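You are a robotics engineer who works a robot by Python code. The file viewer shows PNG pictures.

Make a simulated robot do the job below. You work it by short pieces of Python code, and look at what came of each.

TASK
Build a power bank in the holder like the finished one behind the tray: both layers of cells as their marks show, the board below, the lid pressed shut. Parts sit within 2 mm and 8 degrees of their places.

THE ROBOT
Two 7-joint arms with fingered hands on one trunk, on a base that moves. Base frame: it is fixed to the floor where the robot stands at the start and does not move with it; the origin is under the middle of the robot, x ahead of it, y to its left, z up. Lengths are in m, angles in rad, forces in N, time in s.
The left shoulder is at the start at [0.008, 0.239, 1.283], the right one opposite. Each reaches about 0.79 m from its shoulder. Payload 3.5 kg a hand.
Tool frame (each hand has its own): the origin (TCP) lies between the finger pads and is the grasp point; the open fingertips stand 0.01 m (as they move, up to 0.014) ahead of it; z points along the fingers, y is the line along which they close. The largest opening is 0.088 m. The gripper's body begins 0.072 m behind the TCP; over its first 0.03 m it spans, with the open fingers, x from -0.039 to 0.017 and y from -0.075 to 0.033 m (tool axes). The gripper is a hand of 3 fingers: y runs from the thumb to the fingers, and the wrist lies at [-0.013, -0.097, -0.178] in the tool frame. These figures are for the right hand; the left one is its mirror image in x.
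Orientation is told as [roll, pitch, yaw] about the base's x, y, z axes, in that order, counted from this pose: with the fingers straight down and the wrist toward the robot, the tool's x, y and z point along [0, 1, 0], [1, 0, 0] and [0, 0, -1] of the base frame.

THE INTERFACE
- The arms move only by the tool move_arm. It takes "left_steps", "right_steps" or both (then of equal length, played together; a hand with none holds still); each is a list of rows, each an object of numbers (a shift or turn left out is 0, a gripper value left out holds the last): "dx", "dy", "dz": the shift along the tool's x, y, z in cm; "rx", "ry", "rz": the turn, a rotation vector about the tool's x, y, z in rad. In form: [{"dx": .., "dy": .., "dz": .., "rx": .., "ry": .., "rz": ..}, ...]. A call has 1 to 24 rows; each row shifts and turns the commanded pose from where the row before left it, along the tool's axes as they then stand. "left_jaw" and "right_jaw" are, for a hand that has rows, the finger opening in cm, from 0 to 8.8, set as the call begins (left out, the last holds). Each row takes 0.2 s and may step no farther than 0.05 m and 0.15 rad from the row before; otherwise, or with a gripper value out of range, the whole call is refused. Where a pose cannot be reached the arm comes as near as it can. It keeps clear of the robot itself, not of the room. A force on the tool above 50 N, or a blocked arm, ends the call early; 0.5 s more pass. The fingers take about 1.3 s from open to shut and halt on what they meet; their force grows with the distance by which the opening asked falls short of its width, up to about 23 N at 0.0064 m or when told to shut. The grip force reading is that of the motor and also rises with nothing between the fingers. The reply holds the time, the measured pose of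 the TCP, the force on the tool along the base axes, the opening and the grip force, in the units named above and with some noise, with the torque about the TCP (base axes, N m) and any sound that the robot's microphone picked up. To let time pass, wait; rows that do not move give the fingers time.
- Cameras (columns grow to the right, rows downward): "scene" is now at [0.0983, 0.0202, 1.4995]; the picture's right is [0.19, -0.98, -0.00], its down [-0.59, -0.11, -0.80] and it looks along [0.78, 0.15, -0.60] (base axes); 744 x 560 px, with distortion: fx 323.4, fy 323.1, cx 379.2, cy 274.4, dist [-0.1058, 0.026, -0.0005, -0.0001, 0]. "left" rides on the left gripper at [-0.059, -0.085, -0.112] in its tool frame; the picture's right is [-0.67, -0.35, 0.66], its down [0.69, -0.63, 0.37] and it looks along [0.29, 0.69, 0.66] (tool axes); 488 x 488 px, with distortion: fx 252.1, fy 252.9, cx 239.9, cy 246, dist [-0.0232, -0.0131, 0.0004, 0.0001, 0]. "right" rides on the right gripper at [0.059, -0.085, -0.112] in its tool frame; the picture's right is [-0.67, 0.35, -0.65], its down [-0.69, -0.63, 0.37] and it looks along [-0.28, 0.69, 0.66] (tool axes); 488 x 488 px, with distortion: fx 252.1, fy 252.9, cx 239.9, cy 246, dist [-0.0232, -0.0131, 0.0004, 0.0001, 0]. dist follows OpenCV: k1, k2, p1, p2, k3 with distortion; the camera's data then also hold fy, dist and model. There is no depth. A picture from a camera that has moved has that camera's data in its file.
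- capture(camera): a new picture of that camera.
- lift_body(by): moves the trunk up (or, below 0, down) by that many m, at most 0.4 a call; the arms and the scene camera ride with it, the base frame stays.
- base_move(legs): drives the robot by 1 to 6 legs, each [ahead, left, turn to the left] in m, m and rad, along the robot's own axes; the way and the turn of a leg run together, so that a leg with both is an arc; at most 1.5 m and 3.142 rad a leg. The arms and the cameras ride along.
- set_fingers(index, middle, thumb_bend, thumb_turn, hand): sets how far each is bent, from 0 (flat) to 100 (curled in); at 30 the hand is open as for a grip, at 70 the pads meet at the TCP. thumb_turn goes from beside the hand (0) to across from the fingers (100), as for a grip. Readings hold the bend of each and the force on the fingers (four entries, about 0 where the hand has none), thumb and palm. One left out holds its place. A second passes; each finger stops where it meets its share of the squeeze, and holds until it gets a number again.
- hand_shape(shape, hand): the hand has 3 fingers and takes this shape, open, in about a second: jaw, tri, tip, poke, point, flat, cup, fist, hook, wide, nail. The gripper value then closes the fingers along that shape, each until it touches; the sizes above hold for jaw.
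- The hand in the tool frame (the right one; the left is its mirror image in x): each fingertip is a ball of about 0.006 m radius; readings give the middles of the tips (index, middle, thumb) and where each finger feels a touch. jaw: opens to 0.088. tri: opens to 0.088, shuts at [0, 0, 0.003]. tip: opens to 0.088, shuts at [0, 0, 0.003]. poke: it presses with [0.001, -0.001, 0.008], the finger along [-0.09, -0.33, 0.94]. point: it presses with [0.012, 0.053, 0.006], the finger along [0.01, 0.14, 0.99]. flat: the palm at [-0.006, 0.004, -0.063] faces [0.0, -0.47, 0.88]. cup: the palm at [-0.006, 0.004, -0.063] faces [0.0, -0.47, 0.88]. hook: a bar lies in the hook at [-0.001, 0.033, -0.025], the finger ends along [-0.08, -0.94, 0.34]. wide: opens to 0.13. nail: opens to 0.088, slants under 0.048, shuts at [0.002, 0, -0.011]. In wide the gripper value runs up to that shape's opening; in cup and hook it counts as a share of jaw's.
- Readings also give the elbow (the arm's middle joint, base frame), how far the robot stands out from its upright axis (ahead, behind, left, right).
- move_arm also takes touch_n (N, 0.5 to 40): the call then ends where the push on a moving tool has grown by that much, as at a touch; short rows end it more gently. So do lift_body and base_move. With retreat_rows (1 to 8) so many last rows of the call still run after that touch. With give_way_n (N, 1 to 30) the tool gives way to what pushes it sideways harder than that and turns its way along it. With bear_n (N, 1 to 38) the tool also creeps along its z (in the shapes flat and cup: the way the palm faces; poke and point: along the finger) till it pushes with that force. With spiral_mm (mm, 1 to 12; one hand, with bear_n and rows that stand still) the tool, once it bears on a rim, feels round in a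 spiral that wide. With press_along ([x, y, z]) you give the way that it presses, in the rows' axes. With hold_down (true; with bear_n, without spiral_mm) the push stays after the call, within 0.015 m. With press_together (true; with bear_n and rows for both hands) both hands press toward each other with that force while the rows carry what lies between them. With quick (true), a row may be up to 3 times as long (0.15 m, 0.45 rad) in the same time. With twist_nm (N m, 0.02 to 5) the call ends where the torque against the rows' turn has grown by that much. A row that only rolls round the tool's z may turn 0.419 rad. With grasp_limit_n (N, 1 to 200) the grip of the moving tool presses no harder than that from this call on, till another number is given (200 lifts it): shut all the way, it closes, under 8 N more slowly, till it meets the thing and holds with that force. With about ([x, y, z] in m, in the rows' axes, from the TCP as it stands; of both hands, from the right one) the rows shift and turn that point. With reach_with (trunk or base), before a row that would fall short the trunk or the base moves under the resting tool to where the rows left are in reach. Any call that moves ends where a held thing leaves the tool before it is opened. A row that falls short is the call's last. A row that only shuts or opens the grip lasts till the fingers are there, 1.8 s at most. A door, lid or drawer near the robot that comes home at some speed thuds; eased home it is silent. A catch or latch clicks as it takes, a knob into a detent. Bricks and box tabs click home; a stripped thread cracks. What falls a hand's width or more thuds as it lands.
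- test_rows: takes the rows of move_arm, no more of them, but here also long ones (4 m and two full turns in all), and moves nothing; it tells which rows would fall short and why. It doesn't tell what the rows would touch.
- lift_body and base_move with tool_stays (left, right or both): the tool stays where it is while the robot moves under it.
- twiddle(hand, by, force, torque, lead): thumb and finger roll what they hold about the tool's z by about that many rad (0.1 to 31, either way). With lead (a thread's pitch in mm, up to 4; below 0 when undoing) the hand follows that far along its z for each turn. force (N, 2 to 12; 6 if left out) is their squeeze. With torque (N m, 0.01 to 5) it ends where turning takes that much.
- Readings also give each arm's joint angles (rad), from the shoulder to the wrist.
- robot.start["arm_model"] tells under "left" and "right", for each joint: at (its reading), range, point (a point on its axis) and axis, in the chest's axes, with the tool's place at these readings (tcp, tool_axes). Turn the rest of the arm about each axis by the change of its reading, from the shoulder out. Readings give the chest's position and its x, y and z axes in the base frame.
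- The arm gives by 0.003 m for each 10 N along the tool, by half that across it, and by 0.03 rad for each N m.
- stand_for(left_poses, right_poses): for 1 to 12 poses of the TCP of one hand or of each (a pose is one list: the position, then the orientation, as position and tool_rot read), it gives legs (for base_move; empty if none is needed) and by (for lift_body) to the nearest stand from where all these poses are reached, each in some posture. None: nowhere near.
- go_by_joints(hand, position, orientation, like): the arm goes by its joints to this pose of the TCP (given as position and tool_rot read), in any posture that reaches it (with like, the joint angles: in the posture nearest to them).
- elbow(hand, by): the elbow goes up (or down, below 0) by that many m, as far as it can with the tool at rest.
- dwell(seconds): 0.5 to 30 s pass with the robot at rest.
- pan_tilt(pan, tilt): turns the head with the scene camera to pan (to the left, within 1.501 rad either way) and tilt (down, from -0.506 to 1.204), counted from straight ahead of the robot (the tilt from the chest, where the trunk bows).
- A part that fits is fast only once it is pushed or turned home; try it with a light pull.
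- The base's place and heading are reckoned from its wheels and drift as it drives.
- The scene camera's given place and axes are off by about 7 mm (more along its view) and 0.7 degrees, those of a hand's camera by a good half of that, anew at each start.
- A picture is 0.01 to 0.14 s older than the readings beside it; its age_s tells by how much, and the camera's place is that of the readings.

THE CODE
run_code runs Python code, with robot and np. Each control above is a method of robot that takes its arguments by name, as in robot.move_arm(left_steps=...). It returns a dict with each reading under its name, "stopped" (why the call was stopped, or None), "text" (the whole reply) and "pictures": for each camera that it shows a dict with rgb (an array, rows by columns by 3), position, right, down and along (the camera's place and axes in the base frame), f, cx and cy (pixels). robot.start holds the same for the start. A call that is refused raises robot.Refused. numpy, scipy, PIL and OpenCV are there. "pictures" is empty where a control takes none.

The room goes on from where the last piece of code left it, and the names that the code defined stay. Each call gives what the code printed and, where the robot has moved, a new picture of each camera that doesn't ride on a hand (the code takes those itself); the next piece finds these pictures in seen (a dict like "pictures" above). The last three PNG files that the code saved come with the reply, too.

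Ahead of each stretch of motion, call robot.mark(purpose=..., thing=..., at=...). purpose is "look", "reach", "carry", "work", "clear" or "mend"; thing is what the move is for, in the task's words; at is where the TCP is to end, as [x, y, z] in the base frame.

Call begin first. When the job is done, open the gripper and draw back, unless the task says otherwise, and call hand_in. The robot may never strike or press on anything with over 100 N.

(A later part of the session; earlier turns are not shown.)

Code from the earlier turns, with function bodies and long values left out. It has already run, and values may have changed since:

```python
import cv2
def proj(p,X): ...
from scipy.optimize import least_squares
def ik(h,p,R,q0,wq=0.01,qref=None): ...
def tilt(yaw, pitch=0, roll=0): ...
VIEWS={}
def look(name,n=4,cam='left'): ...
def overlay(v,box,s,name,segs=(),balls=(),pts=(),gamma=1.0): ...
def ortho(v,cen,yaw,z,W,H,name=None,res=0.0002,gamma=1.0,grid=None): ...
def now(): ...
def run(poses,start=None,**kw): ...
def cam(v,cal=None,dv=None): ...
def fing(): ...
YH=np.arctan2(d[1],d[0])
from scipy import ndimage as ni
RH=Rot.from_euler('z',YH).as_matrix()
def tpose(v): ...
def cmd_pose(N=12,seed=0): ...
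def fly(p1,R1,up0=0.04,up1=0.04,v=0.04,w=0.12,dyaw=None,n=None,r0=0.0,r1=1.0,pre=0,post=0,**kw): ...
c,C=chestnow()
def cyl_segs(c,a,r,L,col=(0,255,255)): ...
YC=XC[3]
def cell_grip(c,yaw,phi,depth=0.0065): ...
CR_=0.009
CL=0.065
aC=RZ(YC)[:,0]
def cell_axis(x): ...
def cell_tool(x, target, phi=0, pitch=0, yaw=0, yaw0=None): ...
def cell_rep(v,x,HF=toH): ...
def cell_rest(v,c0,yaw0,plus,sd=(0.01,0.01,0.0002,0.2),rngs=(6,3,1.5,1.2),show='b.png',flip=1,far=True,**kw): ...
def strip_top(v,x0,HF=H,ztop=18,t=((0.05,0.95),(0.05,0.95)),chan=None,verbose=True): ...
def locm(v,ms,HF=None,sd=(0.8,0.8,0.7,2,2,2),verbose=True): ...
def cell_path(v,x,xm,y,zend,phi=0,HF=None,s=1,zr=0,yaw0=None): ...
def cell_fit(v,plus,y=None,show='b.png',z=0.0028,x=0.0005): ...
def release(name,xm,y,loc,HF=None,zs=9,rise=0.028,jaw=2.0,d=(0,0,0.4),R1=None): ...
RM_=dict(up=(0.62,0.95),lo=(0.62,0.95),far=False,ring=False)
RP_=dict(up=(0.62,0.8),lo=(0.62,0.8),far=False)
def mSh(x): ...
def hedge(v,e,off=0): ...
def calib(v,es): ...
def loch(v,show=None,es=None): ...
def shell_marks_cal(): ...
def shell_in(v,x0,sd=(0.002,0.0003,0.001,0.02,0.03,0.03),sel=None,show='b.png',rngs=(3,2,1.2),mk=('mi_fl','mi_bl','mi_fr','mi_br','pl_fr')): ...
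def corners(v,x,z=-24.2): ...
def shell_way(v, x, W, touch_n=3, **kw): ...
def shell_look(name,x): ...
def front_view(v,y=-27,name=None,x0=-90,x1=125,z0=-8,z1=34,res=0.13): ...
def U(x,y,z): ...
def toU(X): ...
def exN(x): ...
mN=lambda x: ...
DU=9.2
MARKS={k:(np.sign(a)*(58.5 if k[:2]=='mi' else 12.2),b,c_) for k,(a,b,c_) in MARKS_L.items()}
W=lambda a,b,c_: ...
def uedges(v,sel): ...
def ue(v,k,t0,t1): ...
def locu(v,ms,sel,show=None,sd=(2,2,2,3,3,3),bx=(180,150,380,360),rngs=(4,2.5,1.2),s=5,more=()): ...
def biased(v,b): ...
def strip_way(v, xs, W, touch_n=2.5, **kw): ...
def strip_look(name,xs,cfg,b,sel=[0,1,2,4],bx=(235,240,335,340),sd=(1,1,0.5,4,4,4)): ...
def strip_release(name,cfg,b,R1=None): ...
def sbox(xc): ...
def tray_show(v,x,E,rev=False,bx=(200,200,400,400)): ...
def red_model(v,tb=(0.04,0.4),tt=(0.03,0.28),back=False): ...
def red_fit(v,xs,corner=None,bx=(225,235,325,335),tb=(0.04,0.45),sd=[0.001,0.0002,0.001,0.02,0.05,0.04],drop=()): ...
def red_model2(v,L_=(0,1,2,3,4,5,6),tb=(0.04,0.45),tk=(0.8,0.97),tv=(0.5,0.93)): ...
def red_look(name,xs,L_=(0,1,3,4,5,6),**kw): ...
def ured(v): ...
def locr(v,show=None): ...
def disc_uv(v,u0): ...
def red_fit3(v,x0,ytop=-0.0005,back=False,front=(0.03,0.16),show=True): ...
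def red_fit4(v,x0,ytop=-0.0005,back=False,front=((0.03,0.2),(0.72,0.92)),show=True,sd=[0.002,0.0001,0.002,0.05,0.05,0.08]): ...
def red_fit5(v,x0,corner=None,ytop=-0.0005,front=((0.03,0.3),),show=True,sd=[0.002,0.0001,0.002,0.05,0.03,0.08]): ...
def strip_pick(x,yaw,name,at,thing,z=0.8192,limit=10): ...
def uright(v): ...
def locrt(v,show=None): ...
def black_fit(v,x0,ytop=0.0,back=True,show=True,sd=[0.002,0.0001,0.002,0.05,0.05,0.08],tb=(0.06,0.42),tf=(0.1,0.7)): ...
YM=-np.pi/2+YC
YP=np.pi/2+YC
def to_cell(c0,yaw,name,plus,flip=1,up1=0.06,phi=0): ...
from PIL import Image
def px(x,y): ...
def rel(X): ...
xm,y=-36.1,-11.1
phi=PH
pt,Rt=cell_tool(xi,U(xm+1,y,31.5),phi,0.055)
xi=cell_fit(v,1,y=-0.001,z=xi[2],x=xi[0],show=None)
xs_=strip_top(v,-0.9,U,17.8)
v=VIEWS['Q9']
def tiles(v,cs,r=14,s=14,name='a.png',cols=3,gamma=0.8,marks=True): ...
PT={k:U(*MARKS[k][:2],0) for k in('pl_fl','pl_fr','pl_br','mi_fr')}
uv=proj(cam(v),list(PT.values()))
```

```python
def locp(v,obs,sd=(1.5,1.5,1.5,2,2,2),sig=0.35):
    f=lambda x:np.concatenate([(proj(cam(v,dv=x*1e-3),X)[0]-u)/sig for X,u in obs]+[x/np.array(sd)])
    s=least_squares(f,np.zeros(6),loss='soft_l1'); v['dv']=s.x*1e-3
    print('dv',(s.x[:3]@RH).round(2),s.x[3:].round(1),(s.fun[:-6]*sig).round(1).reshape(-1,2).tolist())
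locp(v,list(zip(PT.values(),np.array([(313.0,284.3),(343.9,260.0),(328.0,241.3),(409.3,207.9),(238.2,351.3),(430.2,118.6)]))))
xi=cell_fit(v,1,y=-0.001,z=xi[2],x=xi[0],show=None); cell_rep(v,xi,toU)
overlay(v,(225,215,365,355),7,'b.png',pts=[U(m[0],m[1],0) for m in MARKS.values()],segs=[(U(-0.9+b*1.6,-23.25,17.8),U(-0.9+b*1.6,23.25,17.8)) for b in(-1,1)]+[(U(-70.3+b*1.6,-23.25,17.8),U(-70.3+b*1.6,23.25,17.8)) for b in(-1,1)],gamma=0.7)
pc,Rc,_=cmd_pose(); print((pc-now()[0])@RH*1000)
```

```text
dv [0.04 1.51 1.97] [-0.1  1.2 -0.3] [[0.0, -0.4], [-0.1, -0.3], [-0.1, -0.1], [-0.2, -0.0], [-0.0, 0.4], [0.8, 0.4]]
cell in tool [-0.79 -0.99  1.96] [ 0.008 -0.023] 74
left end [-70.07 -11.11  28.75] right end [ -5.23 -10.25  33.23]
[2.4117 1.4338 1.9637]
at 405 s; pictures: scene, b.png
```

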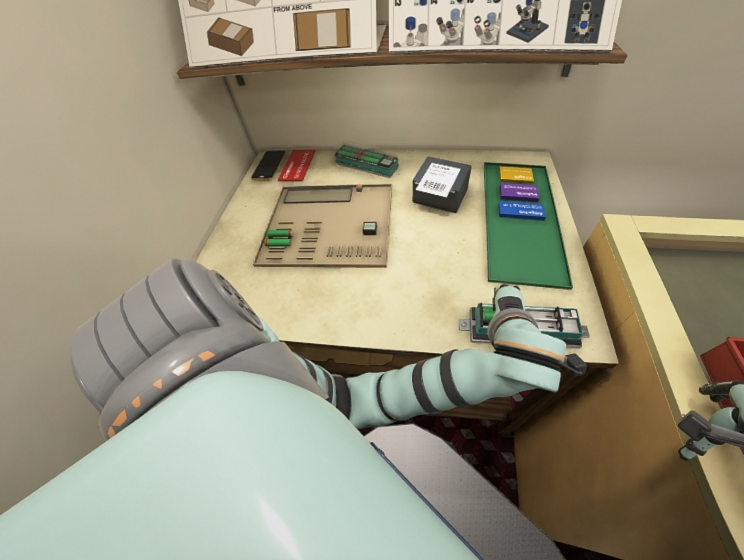

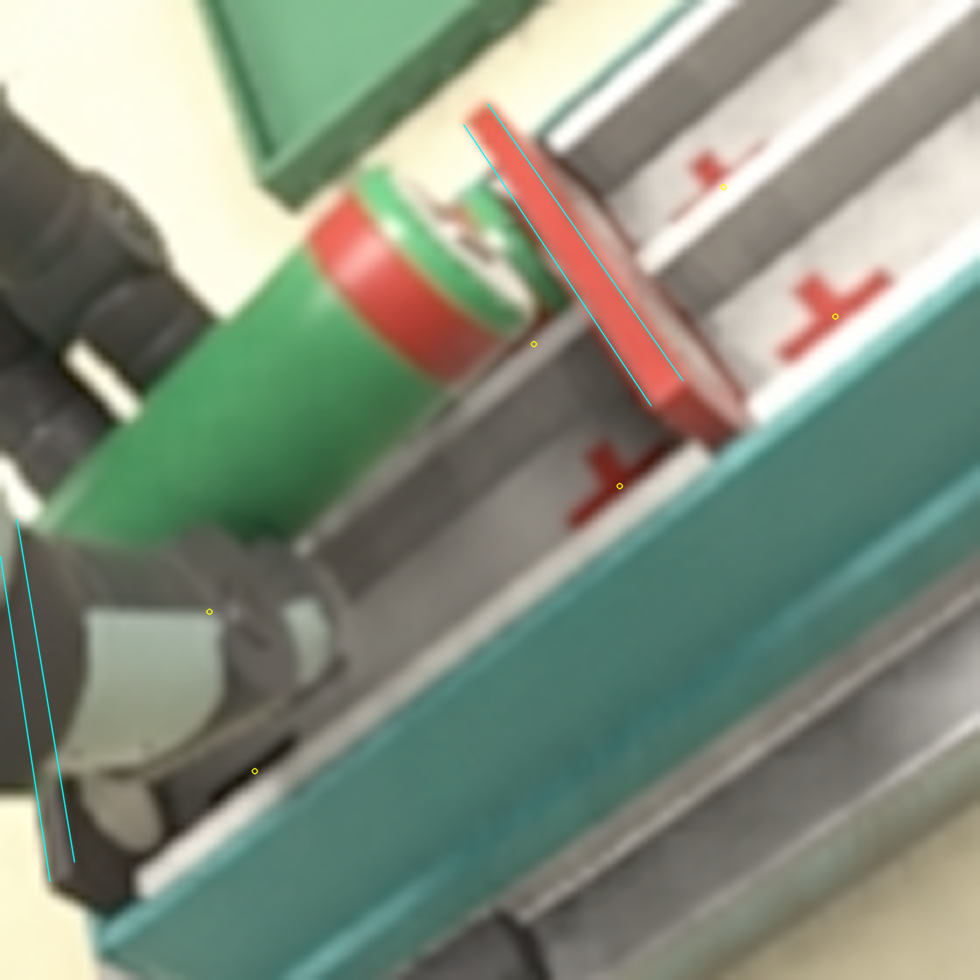

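```python
run([cell_tool(xi,U(xm+0.6,y,30.4),phi,0.06),cell_tool(xi,U(xm+1.0,y,29.3),phi,0.06),cell_tool(xi,U(xm+1.0,y,28.6),phi,0.06)],tpose(v),touch_n=2.5); fing()
v0=v; v=look('Q10',5); v['dv']=v0['dv'].copy()
def track(v0,v,X,r=7,srch=4):
    # where the patch round X's picture in v0 shows up in v
    u0=proj(cam(v0),X)[0]; u1=proj(cam(v),X)[0]
    a=cv2.getRectSubPix(v0['rgb'].astype(np.float32),(2*r+1,2*r+1),tuple(map(float,u0)))
    f=lambda d:(lambda b:((b-b.mean((0,1)))-(a-a.mean((0,1)))).ravel())(np.stack([ni.map_coordinates(v['rgb'][...,k].astype(float),np.mgrid[-r:r+1,-r:r+1]+(u1+d)[::-1,None,None],order=1) for k in range(3)],-1))
    s=least_squares(f,[0.01,0.01],diff_step=None,x_scale=1,jac=lambda d:np.c_[(f(d+[0.3,0])-f(d-[0.3,0]))/0.6,(f(d+[0,0.3])-f(d-[0,0.3]))/0.6]); return u1+s.x
TP=[U(-0.6,23.25,17.8),U(-0.6,-23.25,17.8),U(-75.15,-26.15,DU),U(109.95,26.15,DU),U(70.6,23.25,17.8),U(70.6,-23.25,17.8),U(58.5,-11.13,0)]
locp(v,[(X,track(v0,v,X)) for X in TP])
xi=cell_fit(v,1,y=-0.001,z=xi[2],x=xi[0],show=None); cell_rep(v,xi,toU)
overlay(v,(225,215,365,355),7,'b.png',pts=[U(m[0],m[1],0) for m in MARKS.values()],segs=[(U(-0.9+b*1.6,-23.25,17.8),U(-0.9+b*1.6,23.25,17.8)) for b in(-1,1)]+[(U(-70.3+b*1.6,-23.25,17.8),U(-70.3+b*1.6,23.25,17.8)) for b in(-1,1)],gamma=0.7)
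```

```text
t 405.7 stop: None p [0.3368 0.636  0.8621] rpy [-0.0357 -0.2708  1.4991] F [-0.5, 0.1, -0.1] M [-0.01, 0.0, 0.03] w 0.0134 g 6.0 elb [0.0524, 0.4738, 0.876]
   > left_touch: [[-0.0047, 0.0082, 0.0035], [0.0095, 0.0077, 0.0042], [-0.0008, -0.0106, 0.003]]
tips [[-0.005, 0.0113, 0.0039], [0.0093, 0.0121, 0.0041], [0.0, -0.0138, 0.0022]] ff [3.0, 2.7, 0.0, 0.0, 5.9, 0.0] q [0.239, 0.033, -0.625, 2.072, -0.014, -2.239, 1.854]
dv [0.01 0.59 1.13] [0.6 0.1 0.4] [[-0.5, -0.8], [0.2, -0.0], [0.1, 0.1], [0.1, 0.3], [-0.7, -0.5], [-0.1, -0.0], [0.2, 0.7]]
cell in tool [-0.81 -0.98  1.92] [ 0.008 -0.023] 74
left end [-68.83 -10.33  27.19] right end [ -3.94 -10.12  31.  ]
at 406 s; pictures: scene, b.png
```

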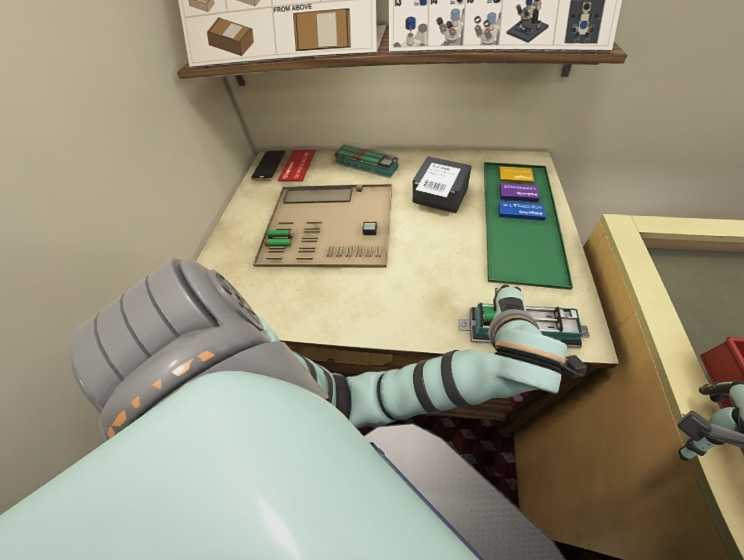

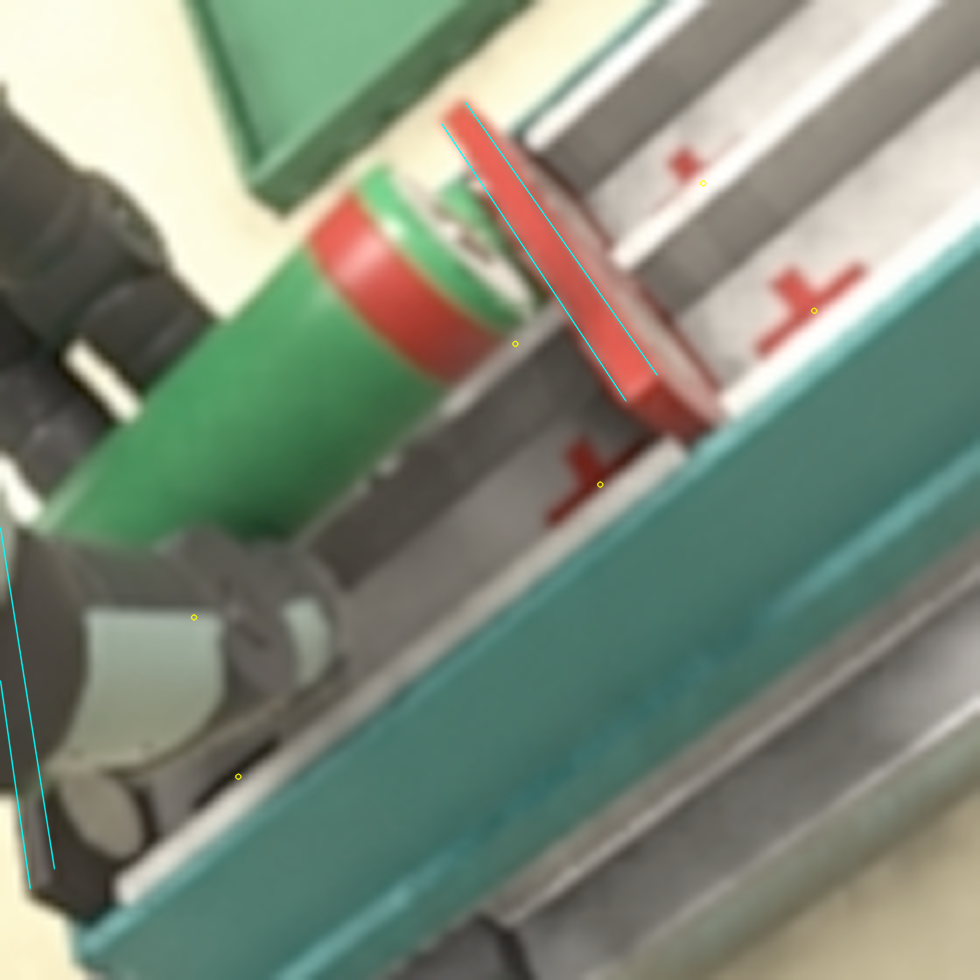

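```python
ps=[cell_tool(xi,U(xm+0.7,y+0.3,27.6),phi,0.065)]+cell_path(v,xi,xm,y+0.3,20.3,phi,U)[1:]
run(ps,tpose(v),touch_n=2.5); fing()
v0=v; v=look('Q11',5); v['dv']=v0['dv'].copy()
locp(v,[(X,track(v0,v,X)) for X in TP[1:]])
xi2=cell_fit(v,1,y=-0.001,z=xi[2],x=xi[0],show=None); cell_rep(v,xi2,toU)
overlay(v,(225,215,365,355),7,'b.png',pts=[U(m[0],m[1],0) for m in MARKS.values()],segs=[(U(-0.9+b*1.6,-23.25,17.8),U(-0.9+b*1.6,23.25,17.8)) for b in(-1,1)]+[(U(-70.3+b*1.6,-23.25,17.8),U(-70.3+b*1.6,23.25,17.8)) for b in(-1,1)],gamma=0.7)
```

```text
t 407.6 stop: stopped in row 6 (left hand): the force on the tool changed by as much as was asked; the commanded pose now lies on the row's line, as far along as the tool got p [0.3388 0.6377 0.8562] rpy [ 0.008  -0.2704  1.4884] F [0.6, -0.1, -1.4] M [-0.01, 0.03, 0.03] w 0.0135 g 6.2 elb [0.0584, 0.4734, 0.8777]
   > left_touch: [[-0.005, 0.0088, 0.0035], [0.0089, 0.0077, 0.0051], [0.0008, -0.0093, 0.0038]]
   > stopped in row 6 (left hand): the force on the tool changed by as much as was asked; the commanded pose now lies on the row's line, as far along as the tool got
tips [[-0.005, 0.0125, 0.0037], [0.0081, 0.0128, 0.0041], [0.0, -0.0138, 0.0022]] ff [3.3, 2.6, 0.1, 0.1, 6.0, 0.1] q [0.248, 0.019, -0.627, 2.032, -0.024, -2.248, 1.843]
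dv [-0.1   0.1   0.81] [ 1.1  1.8 -4. ] [[0.2, 2.3], [-0.2, -0.7], [0.4, 0.3], [-1.8, -1.6], [1.3, 0.4], [-1.2, -1.3]]
cell in tool [-1.06 -0.97  1.45] [ 0.008 -0.03 ] 72
left end [-66.9   -8.93  22.59] right end [-1.92 -9.03 24.  ]
at 408 s; pictures: scene, b.png
```

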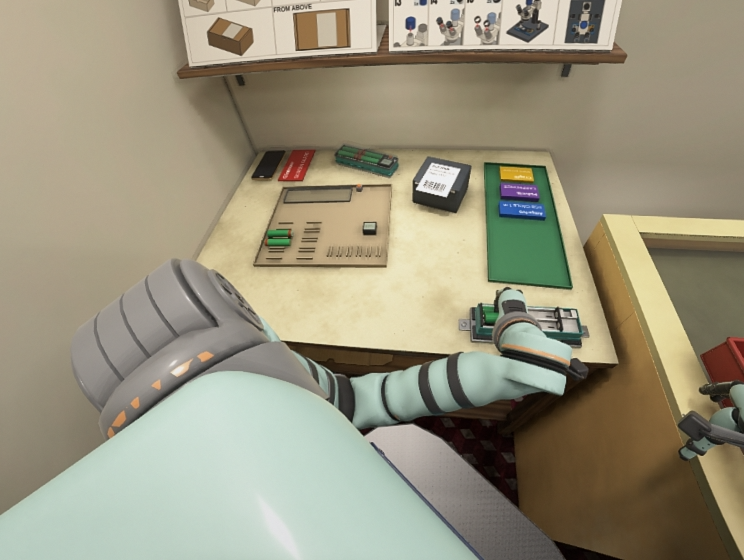

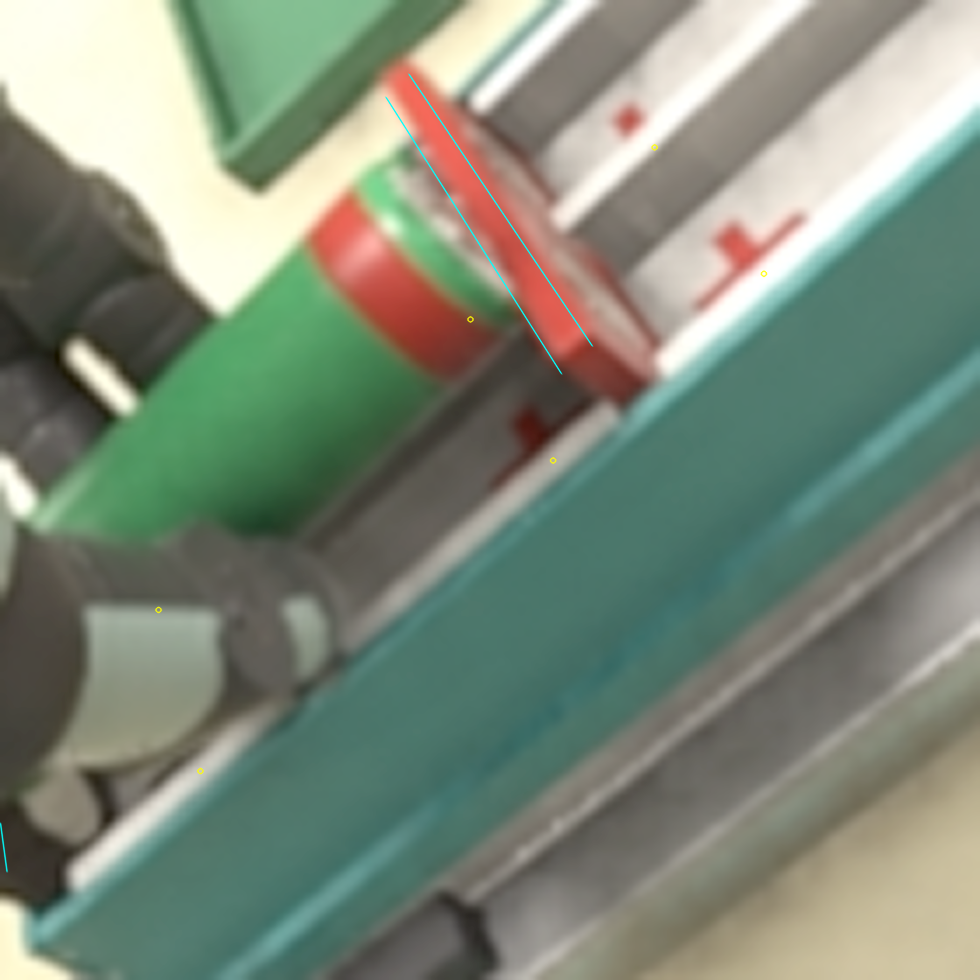

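```python
xi=xi2; print(toU(tpose(v)[0]),(cmd_pose()[0]-now()[0])@RH*1000)
ps=[cell_tool(xi,U(xm-0.1,y+0.4,23.6),phi,0.02),cell_tool(xi,U(xm-0.3,y+0.1,22.4),phi,0.01),cell_tool(xi,U(xm-0.1,y+0.1,20.8),phi,0.0)]
run(ps,tpose(v),touch_n=2.5); fing()
v0=VIEWS['Q9']; v=look('Q12',5); v['dv']=VIEWS['Q10']['dv'].copy()
locp(v,[(X,track(v0,v,X)) for X in TP[2:]])
xi2=cell_fit(v,1,y=-0.001,z=xi[2],x=xi[0],show=None); cell_rep(v,xi2,toU)
overlay(v,(225,215,365,355),7,'b.png',pts=[U(m[0],m[1],0) for m in MARKS.values()],segs=[(U(-0.9+b*1.6,-23.25,17.8),U(-0.9+b*1.6,23.25,17.8)) for b in(-1,1)]+[(U(-70.3+b*1.6,-23.25,17.8),U(-70.3+b*1.6,23.25,17.8)) for b in(-1,1)],gamma=0.7)
```

```text
[-35.4569  -8.4235  24.957 ] [ 1.4846 -2.657  -0.3523]
t 408.8 stop: stopped in row 3 (left hand): the force on the tool changed by as much as was asked; the commanded pose now lies on the row's line, as far along as the tool got p [0.3385 0.6346 0.8549] rpy [ 0.0144 -0.2695  1.4873] F [0.6, 0.8, 0.5] M [0.07, 0.01, -0.01] w 0.0143 g 6.2 elb [0.0599, 0.4701, 0.8812]
   > left_touch: [[-0.0051, 0.0094, 0.0036], [0.0084, 0.0079, 0.0044], [-0.0004, -0.0106, 0.0044]]
   > stopped in row 3 (left hand): the force on the tool changed by as much as was asked; the commanded pose now lies on the row's line, as far along as the tool got
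tips [[-0.005, 0.0125, 0.0037], [0.0092, 0.0132, 0.0044], [-0.0006, -0.0127, 0.0024]] ff [3.9, 2.7, 0.0, 0.0, 8.2, 0.0] q [0.241, 0.016, -0.628, 2.037, -0.03, -2.253, 1.838]
dv [-2.37  0.27  1.54] [-0.2 -2.2  2.6] [[0.2, 0.2], [0.0, 0.2], [-2.6, -2.6], [-0.3, -0.4], [1.7, 0.7]]
cell in tool [-1.44 -0.94  0.69] [ 0.032 -0.018] 74
left end [-68.82 -13.09  22.97] right end [ -3.86 -11.    23.89]
at 409 s; pictures: scene, b.png
```

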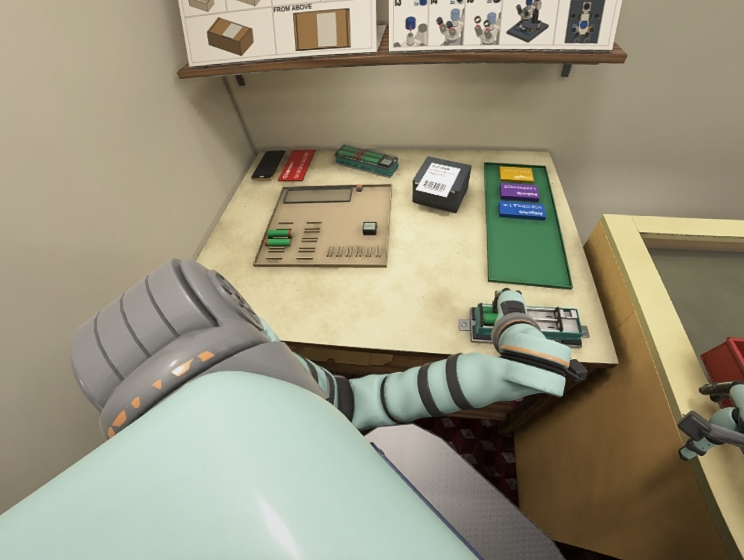

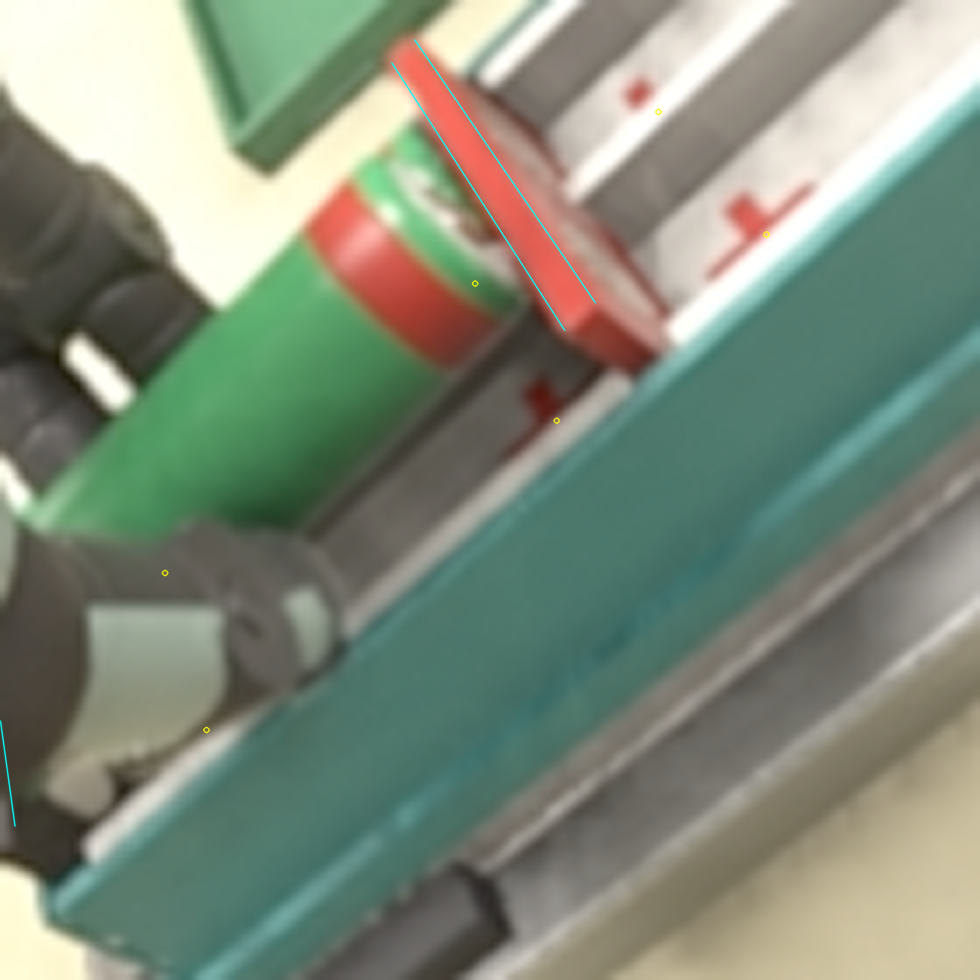

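```python
s=look('Q12s',6,'scene')
overlay(s,(465,275,555,350),12,'a.png',gamma=0.8)
v=VIEWS['Q12']
p,R=tpose(v); cc=p+R@xi2[:3]; aa=R@cell_axis(xi2)
overlay(v,(195,275,295,375),10,'b.png',segs=[(U(-70.3+b*1.6,-23.25,17.8),U(-70.3+b*1.6,23.25,17.8)) for b in(-1,1)]+[(U(-70.3+b*1.6,-23.25,17.8),U(-70.6+b*1.6,-23.25,9)) for b in(-1,1)]+cyl_segs(cc,aa,CR_,CL,(255,0,255))+[(U(-75.15,-26.15,DU),U(0,-26.15,DU)),(U(-75.15,-26.15,DU),U(-75.15,26.15,DU))],gamma=0.55)
overlay(VIEWS['Q10'],(195,275,295,375),10,'c.png',gamma=0.55)
Fs=[robot.capture(camera='left') for i in range(6)]; print([f.get('left_wrist_force') for f in Fs], Fs[0].keys())
```

```text
[None, None, None, None, None, None] dict_keys(['stopped', 'text', 'taken', 'pictures'])
at 409 s; pictures: a.png, b.png, c.png
```

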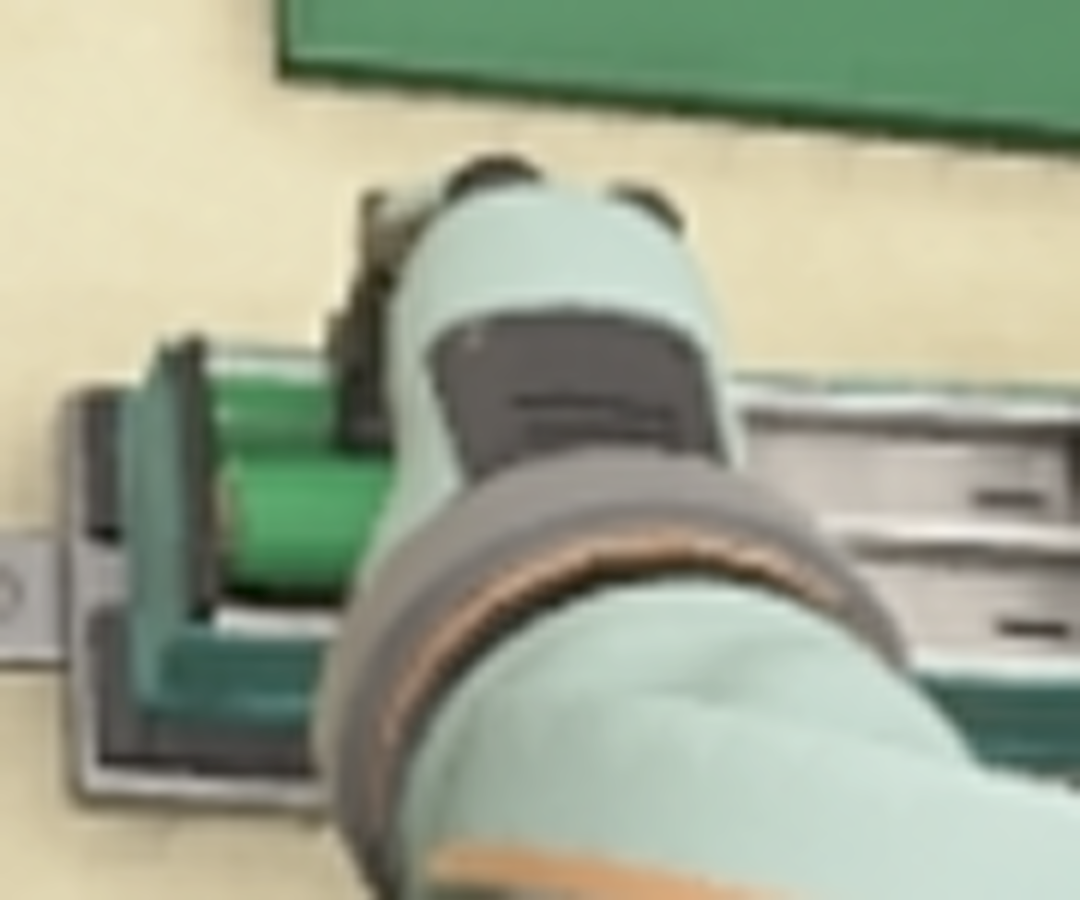

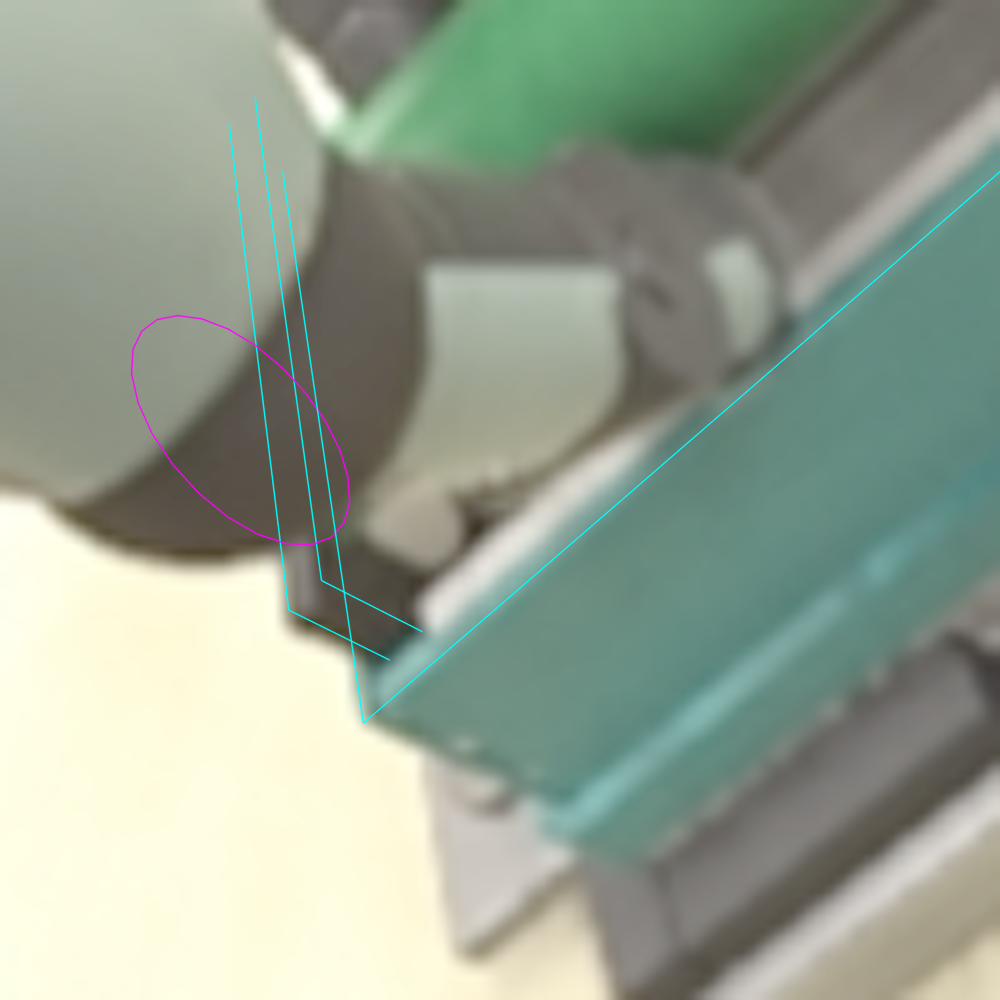

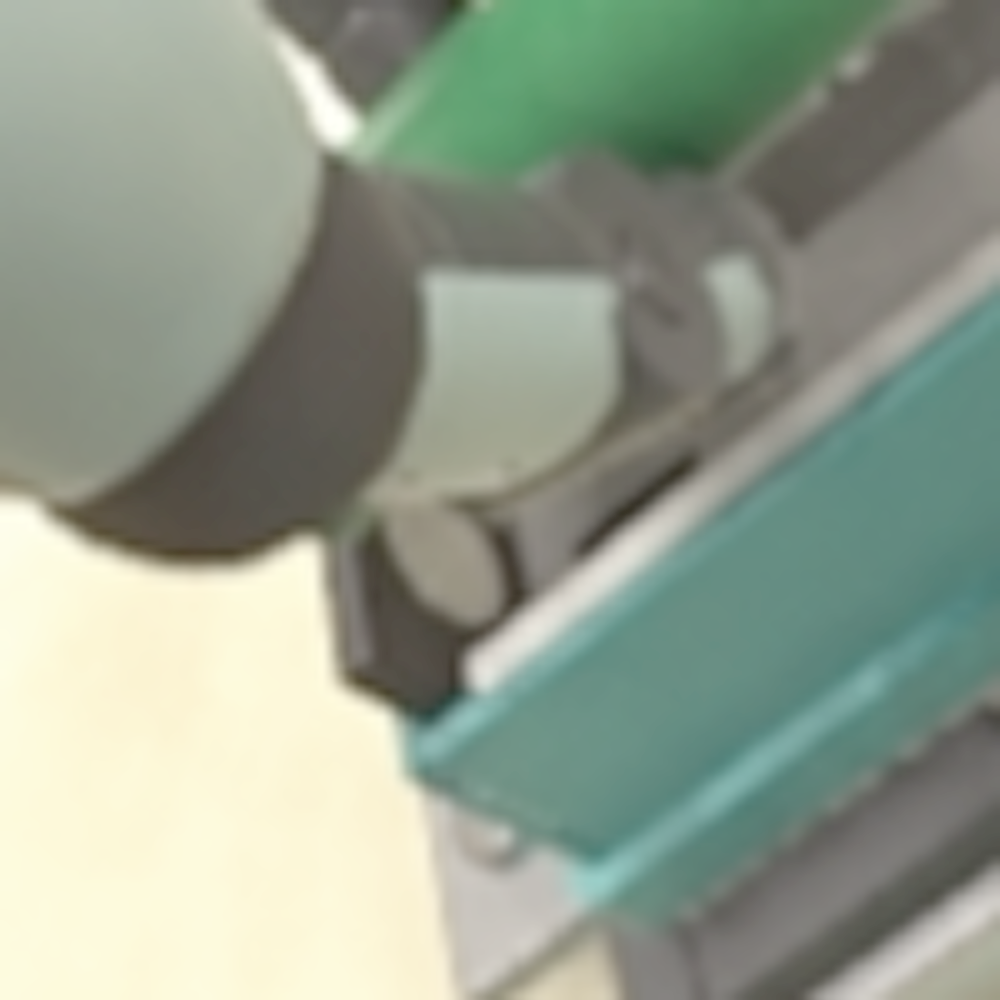

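```python
v=release('Q13',xm,y,None,HF=U,d=(0.2,0.5,0.8),jaw=2.0,R1=tilt(np.pi/2+YH,0.12))
try:
    locm(v,['pl_fr','mi_fr'],U,sd=(1.5,1.5,1.5,2,2,2))
except Exception as e: print(e)
overlay(v,(205,220,375,390),6,'a.png',segs=cyl_segs(U(xm,y,9),U(1,0,0)*1000-U(0,0,0)*1000,0.009,CL),gamma=0.8)
s=look('Q13s',5,'scene'); overlay(s,(465,275,555,350),12,'b.png',gamma=0.8)
```

```text
t 411.3 stop: None p [0.3366 0.6354 0.8837] rpy [ 0.0044 -0.1213  1.4799] F [-0.1, -0.1, 0.1] M [0.01, 0.0, 0.0] w 0.0204 g 0.2 elb [0.0862, 0.4618, 0.8834]
dv [-0.35 -0.77 -0.73] [-0.1 -0.6  1. ] [[0.2, 0.3], [-0.2, -0.2]]
at 411 s; pictures: scene, a.png, b.png
```

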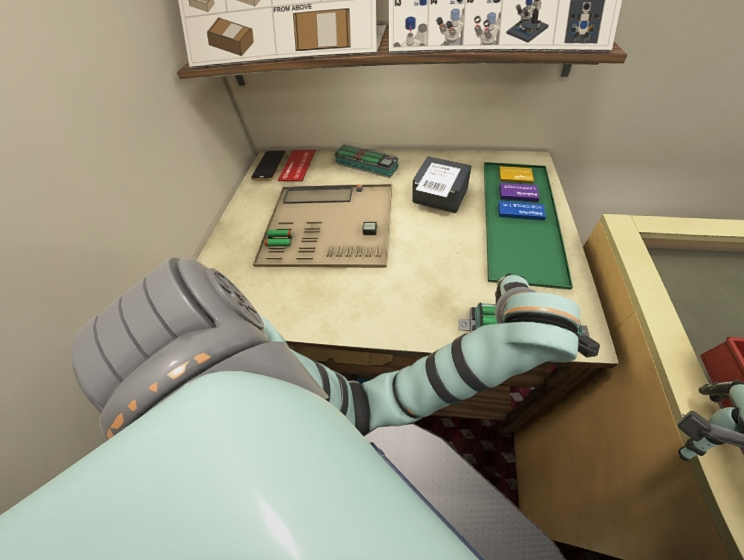

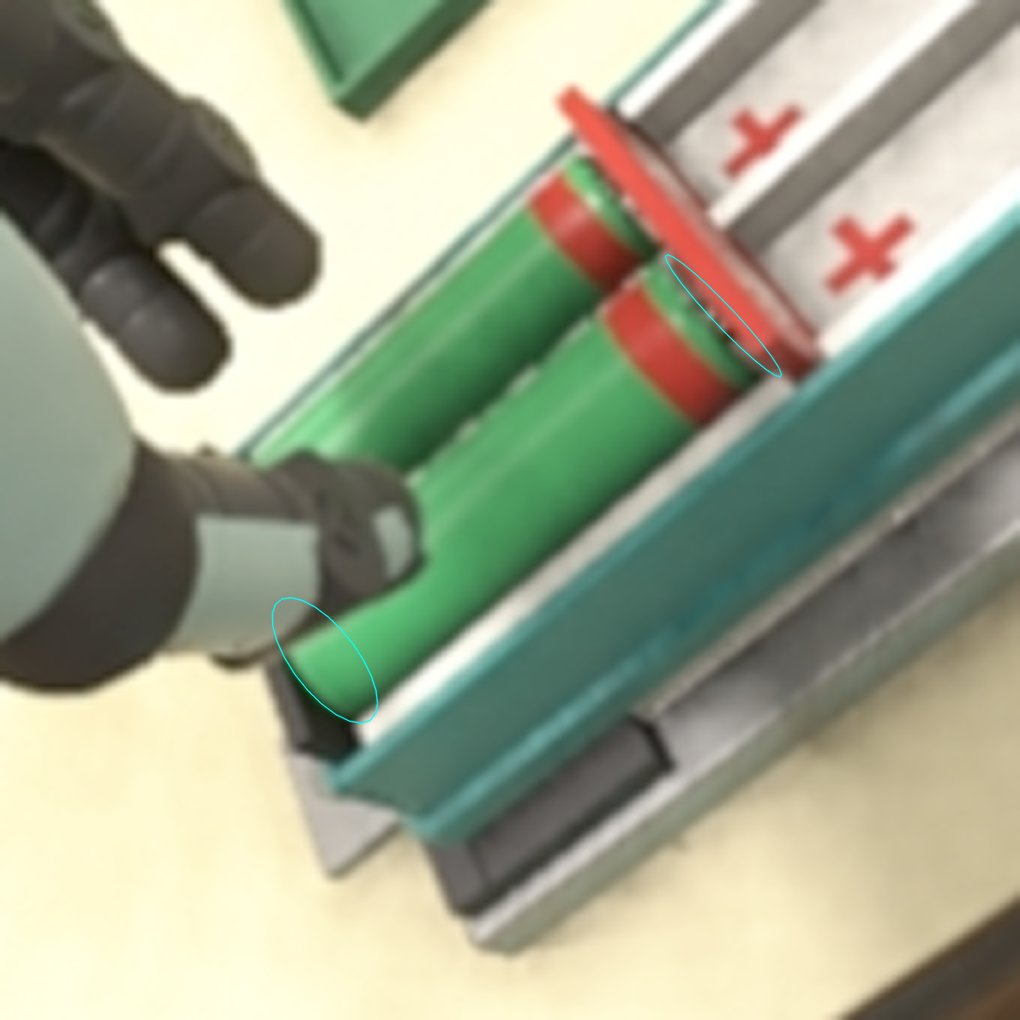

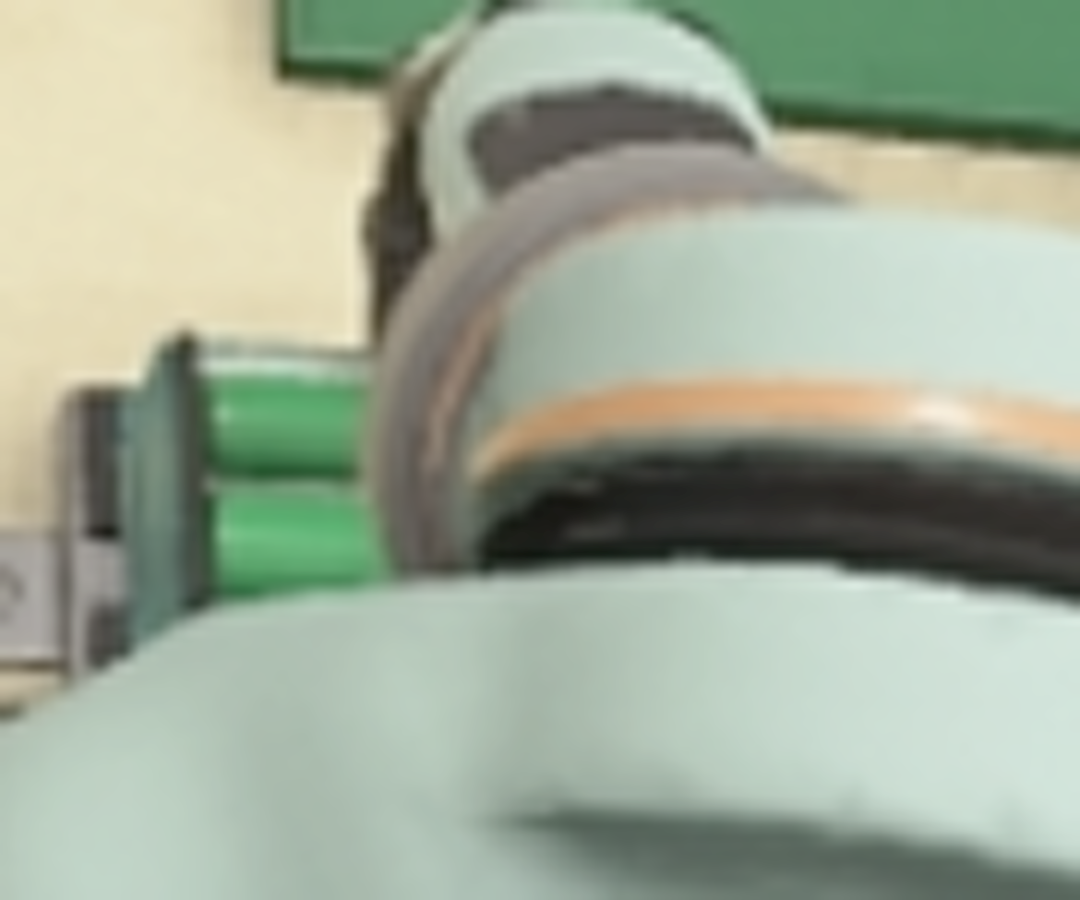

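```python
v=VIEWS['Q7']; print(RP_,RM_,YP,YM)
sh=aC*0.0225+[0,-0.0005,0]
x12=cell_rest(v,np.array([-0.1611,0.905,0.810])+sh,YC,1,show='a.png',up=(0.1,0.8),lo=(0.1,0.8))
x11=cell_rest(v,np.array([-0.1622,0.8728,0.810])+sh,YC,-1,show='b.png',up=(0.2,0.9),lo=(0.2,0.9))
print(x12,x11)
for yaw,ph,cc_ in((YM,0,x12[:3]),(YM,-0.1,x12[:3]),(YM,0,x12[:3]+aC*0.038)):
    for dp in (0.0225,0.003):
        pg,Rg=cell_grip(cc_,yaw,ph,depth=dp); q,e,ea,pts=ik('left',C.T@(pg-c),C.T@Rg,np.array([-0.3,0.8,0.6,1.0,-1.0,-1.3,0.0]),wq=0.001); print(ph,dp,q.round(2),round(e,4),round(ea,3))
```

```text
{'up': (0.62, 0.8), 'lo': (0.62, 0.8), 'far': False} {'up': (0.62, 0.95), 'lo': (0.62, 0.95), 'far': False, 'ring': False} 1.5358690747287955 -1.6057235788609976
cell [-0.145   0.9018  0.8078 -0.027 ] 151
cell [-0.1433  0.8708  0.8095 -0.034 ] 163
[-0.145   0.9018  0.8078 -0.027 ] [-0.1433  0.8708  0.8095 -0.034 ]
0 0.0225 [-1.1   2.14  0.17  1.38  2.81 -1.22 -2.69] 0.0691 0.334
0 0.003 [ 0.76  1.14 -0.94  0.19  2.52 -2.31 -2.48] 0.0069 0.035
-0.1 0.0225 [ 0.48  1.25 -0.41  0.61  2.35 -2.37 -2.22] 0.0 0.0
-0.1 0.003 [ 0.53  1.11 -0.08  0.46  2.   -2.46 -2.27] 0.0 0.0
0 0.0225 [-1.1   2.19  0.21  1.42  2.81 -1.19 -2.63] 0.0679 0.337
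0 0.003 [ 0.81  1.09 -0.87  0.19  2.48 -2.37 -2.38] 0.0023 0.011
at 411 s; pictures: a.png, b.png
```

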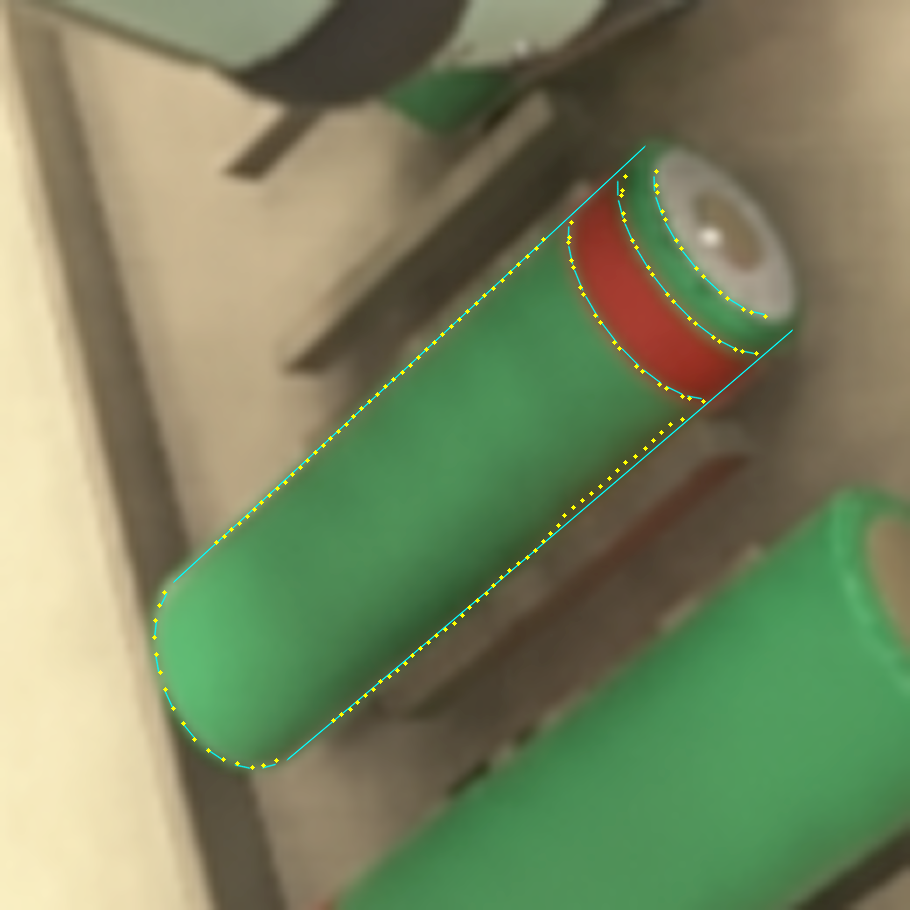

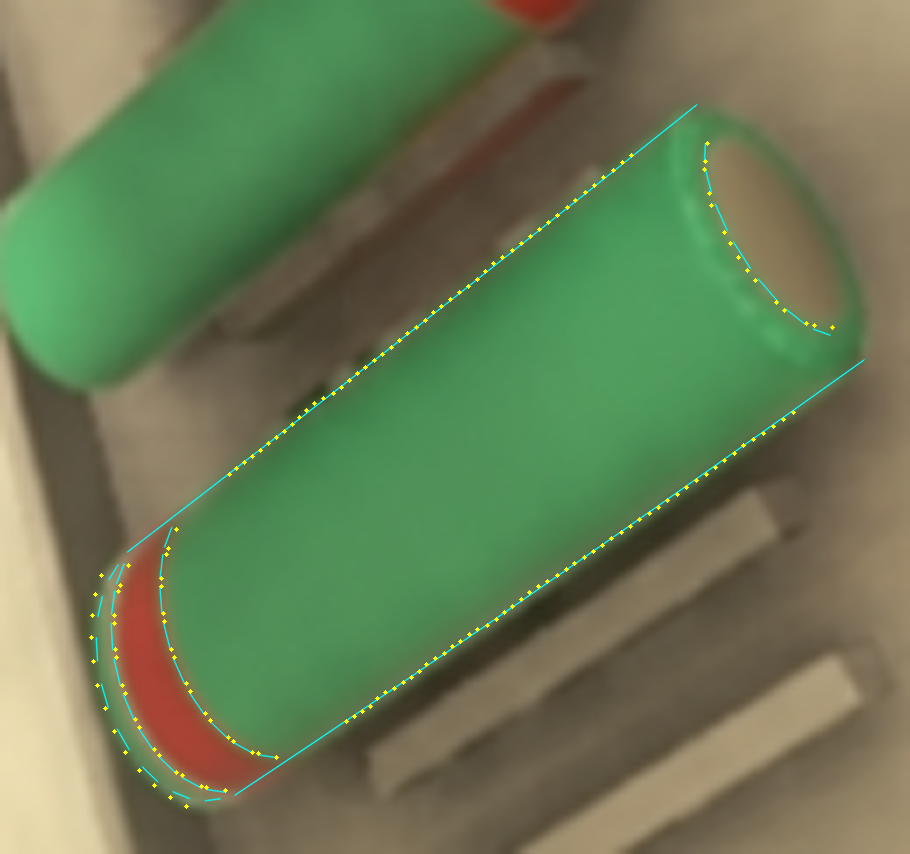

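```python
c0=np.array([-0.1430,0.8705,0.810])
xc=to_cell(c0,YP,'R0',-1)
v=VIEWS['R0']
ortho(v,xc[:2]+aC[:2]*0.03,YC,0.8055,0.16,0.1,'a.png',res=0.00015,grid=0.01)
```

```text
17 (np.float64(0.01), np.float64(3.93), 'every row is in reach')
0 [ 0.28 -0.07 -0.47  2.14  0.17 -2.42  1.75] 0.0 0.0 elb [0.08 0.46 0.88] wr [0.31 0.52 1.05]
4 [ 0.11  0.12 -0.19  2.41  0.42 -2.37  1.56] 0.0 0.0 elb [0.   0.48 0.88] wr [0.2  0.58 1.06]
8 [-0.14  0.45  0.28  2.43  0.81 -2.07  1.37] 0.0 0.0 elb [-0.13  0.5   0.91] wr [0.06 0.66 1.06]
12 [-0.33  0.6   0.66  2.11  1.01 -1.62  0.93] 0.0 0.0 elb [-0.2   0.48  0.95] wr [-0.08  0.73  1.05]
16 [-0.33  0.64  0.74  1.78  1.06 -1.38  0.61] 0.0 0.0 elb [-0.2   0.49  0.96] wr [-0.16  0.77  1.01]
t 415.8 stop: None p [-0.144   0.8692  0.8325] rpy [-0.0014  0.0044  1.5403] F [0.4, -0.6, 0.4] M [-0.01, 0.01, 0.04] w 0.0226 g 0.1 elb [-0.2094, 0.4923, 0.9679]
cell [-0.1438  0.8723  0.8098 -0.0382] 55
[-0.8225  1.8472 -0.229 ]
at 416 s; pictures: scene, b.png, a.png
```

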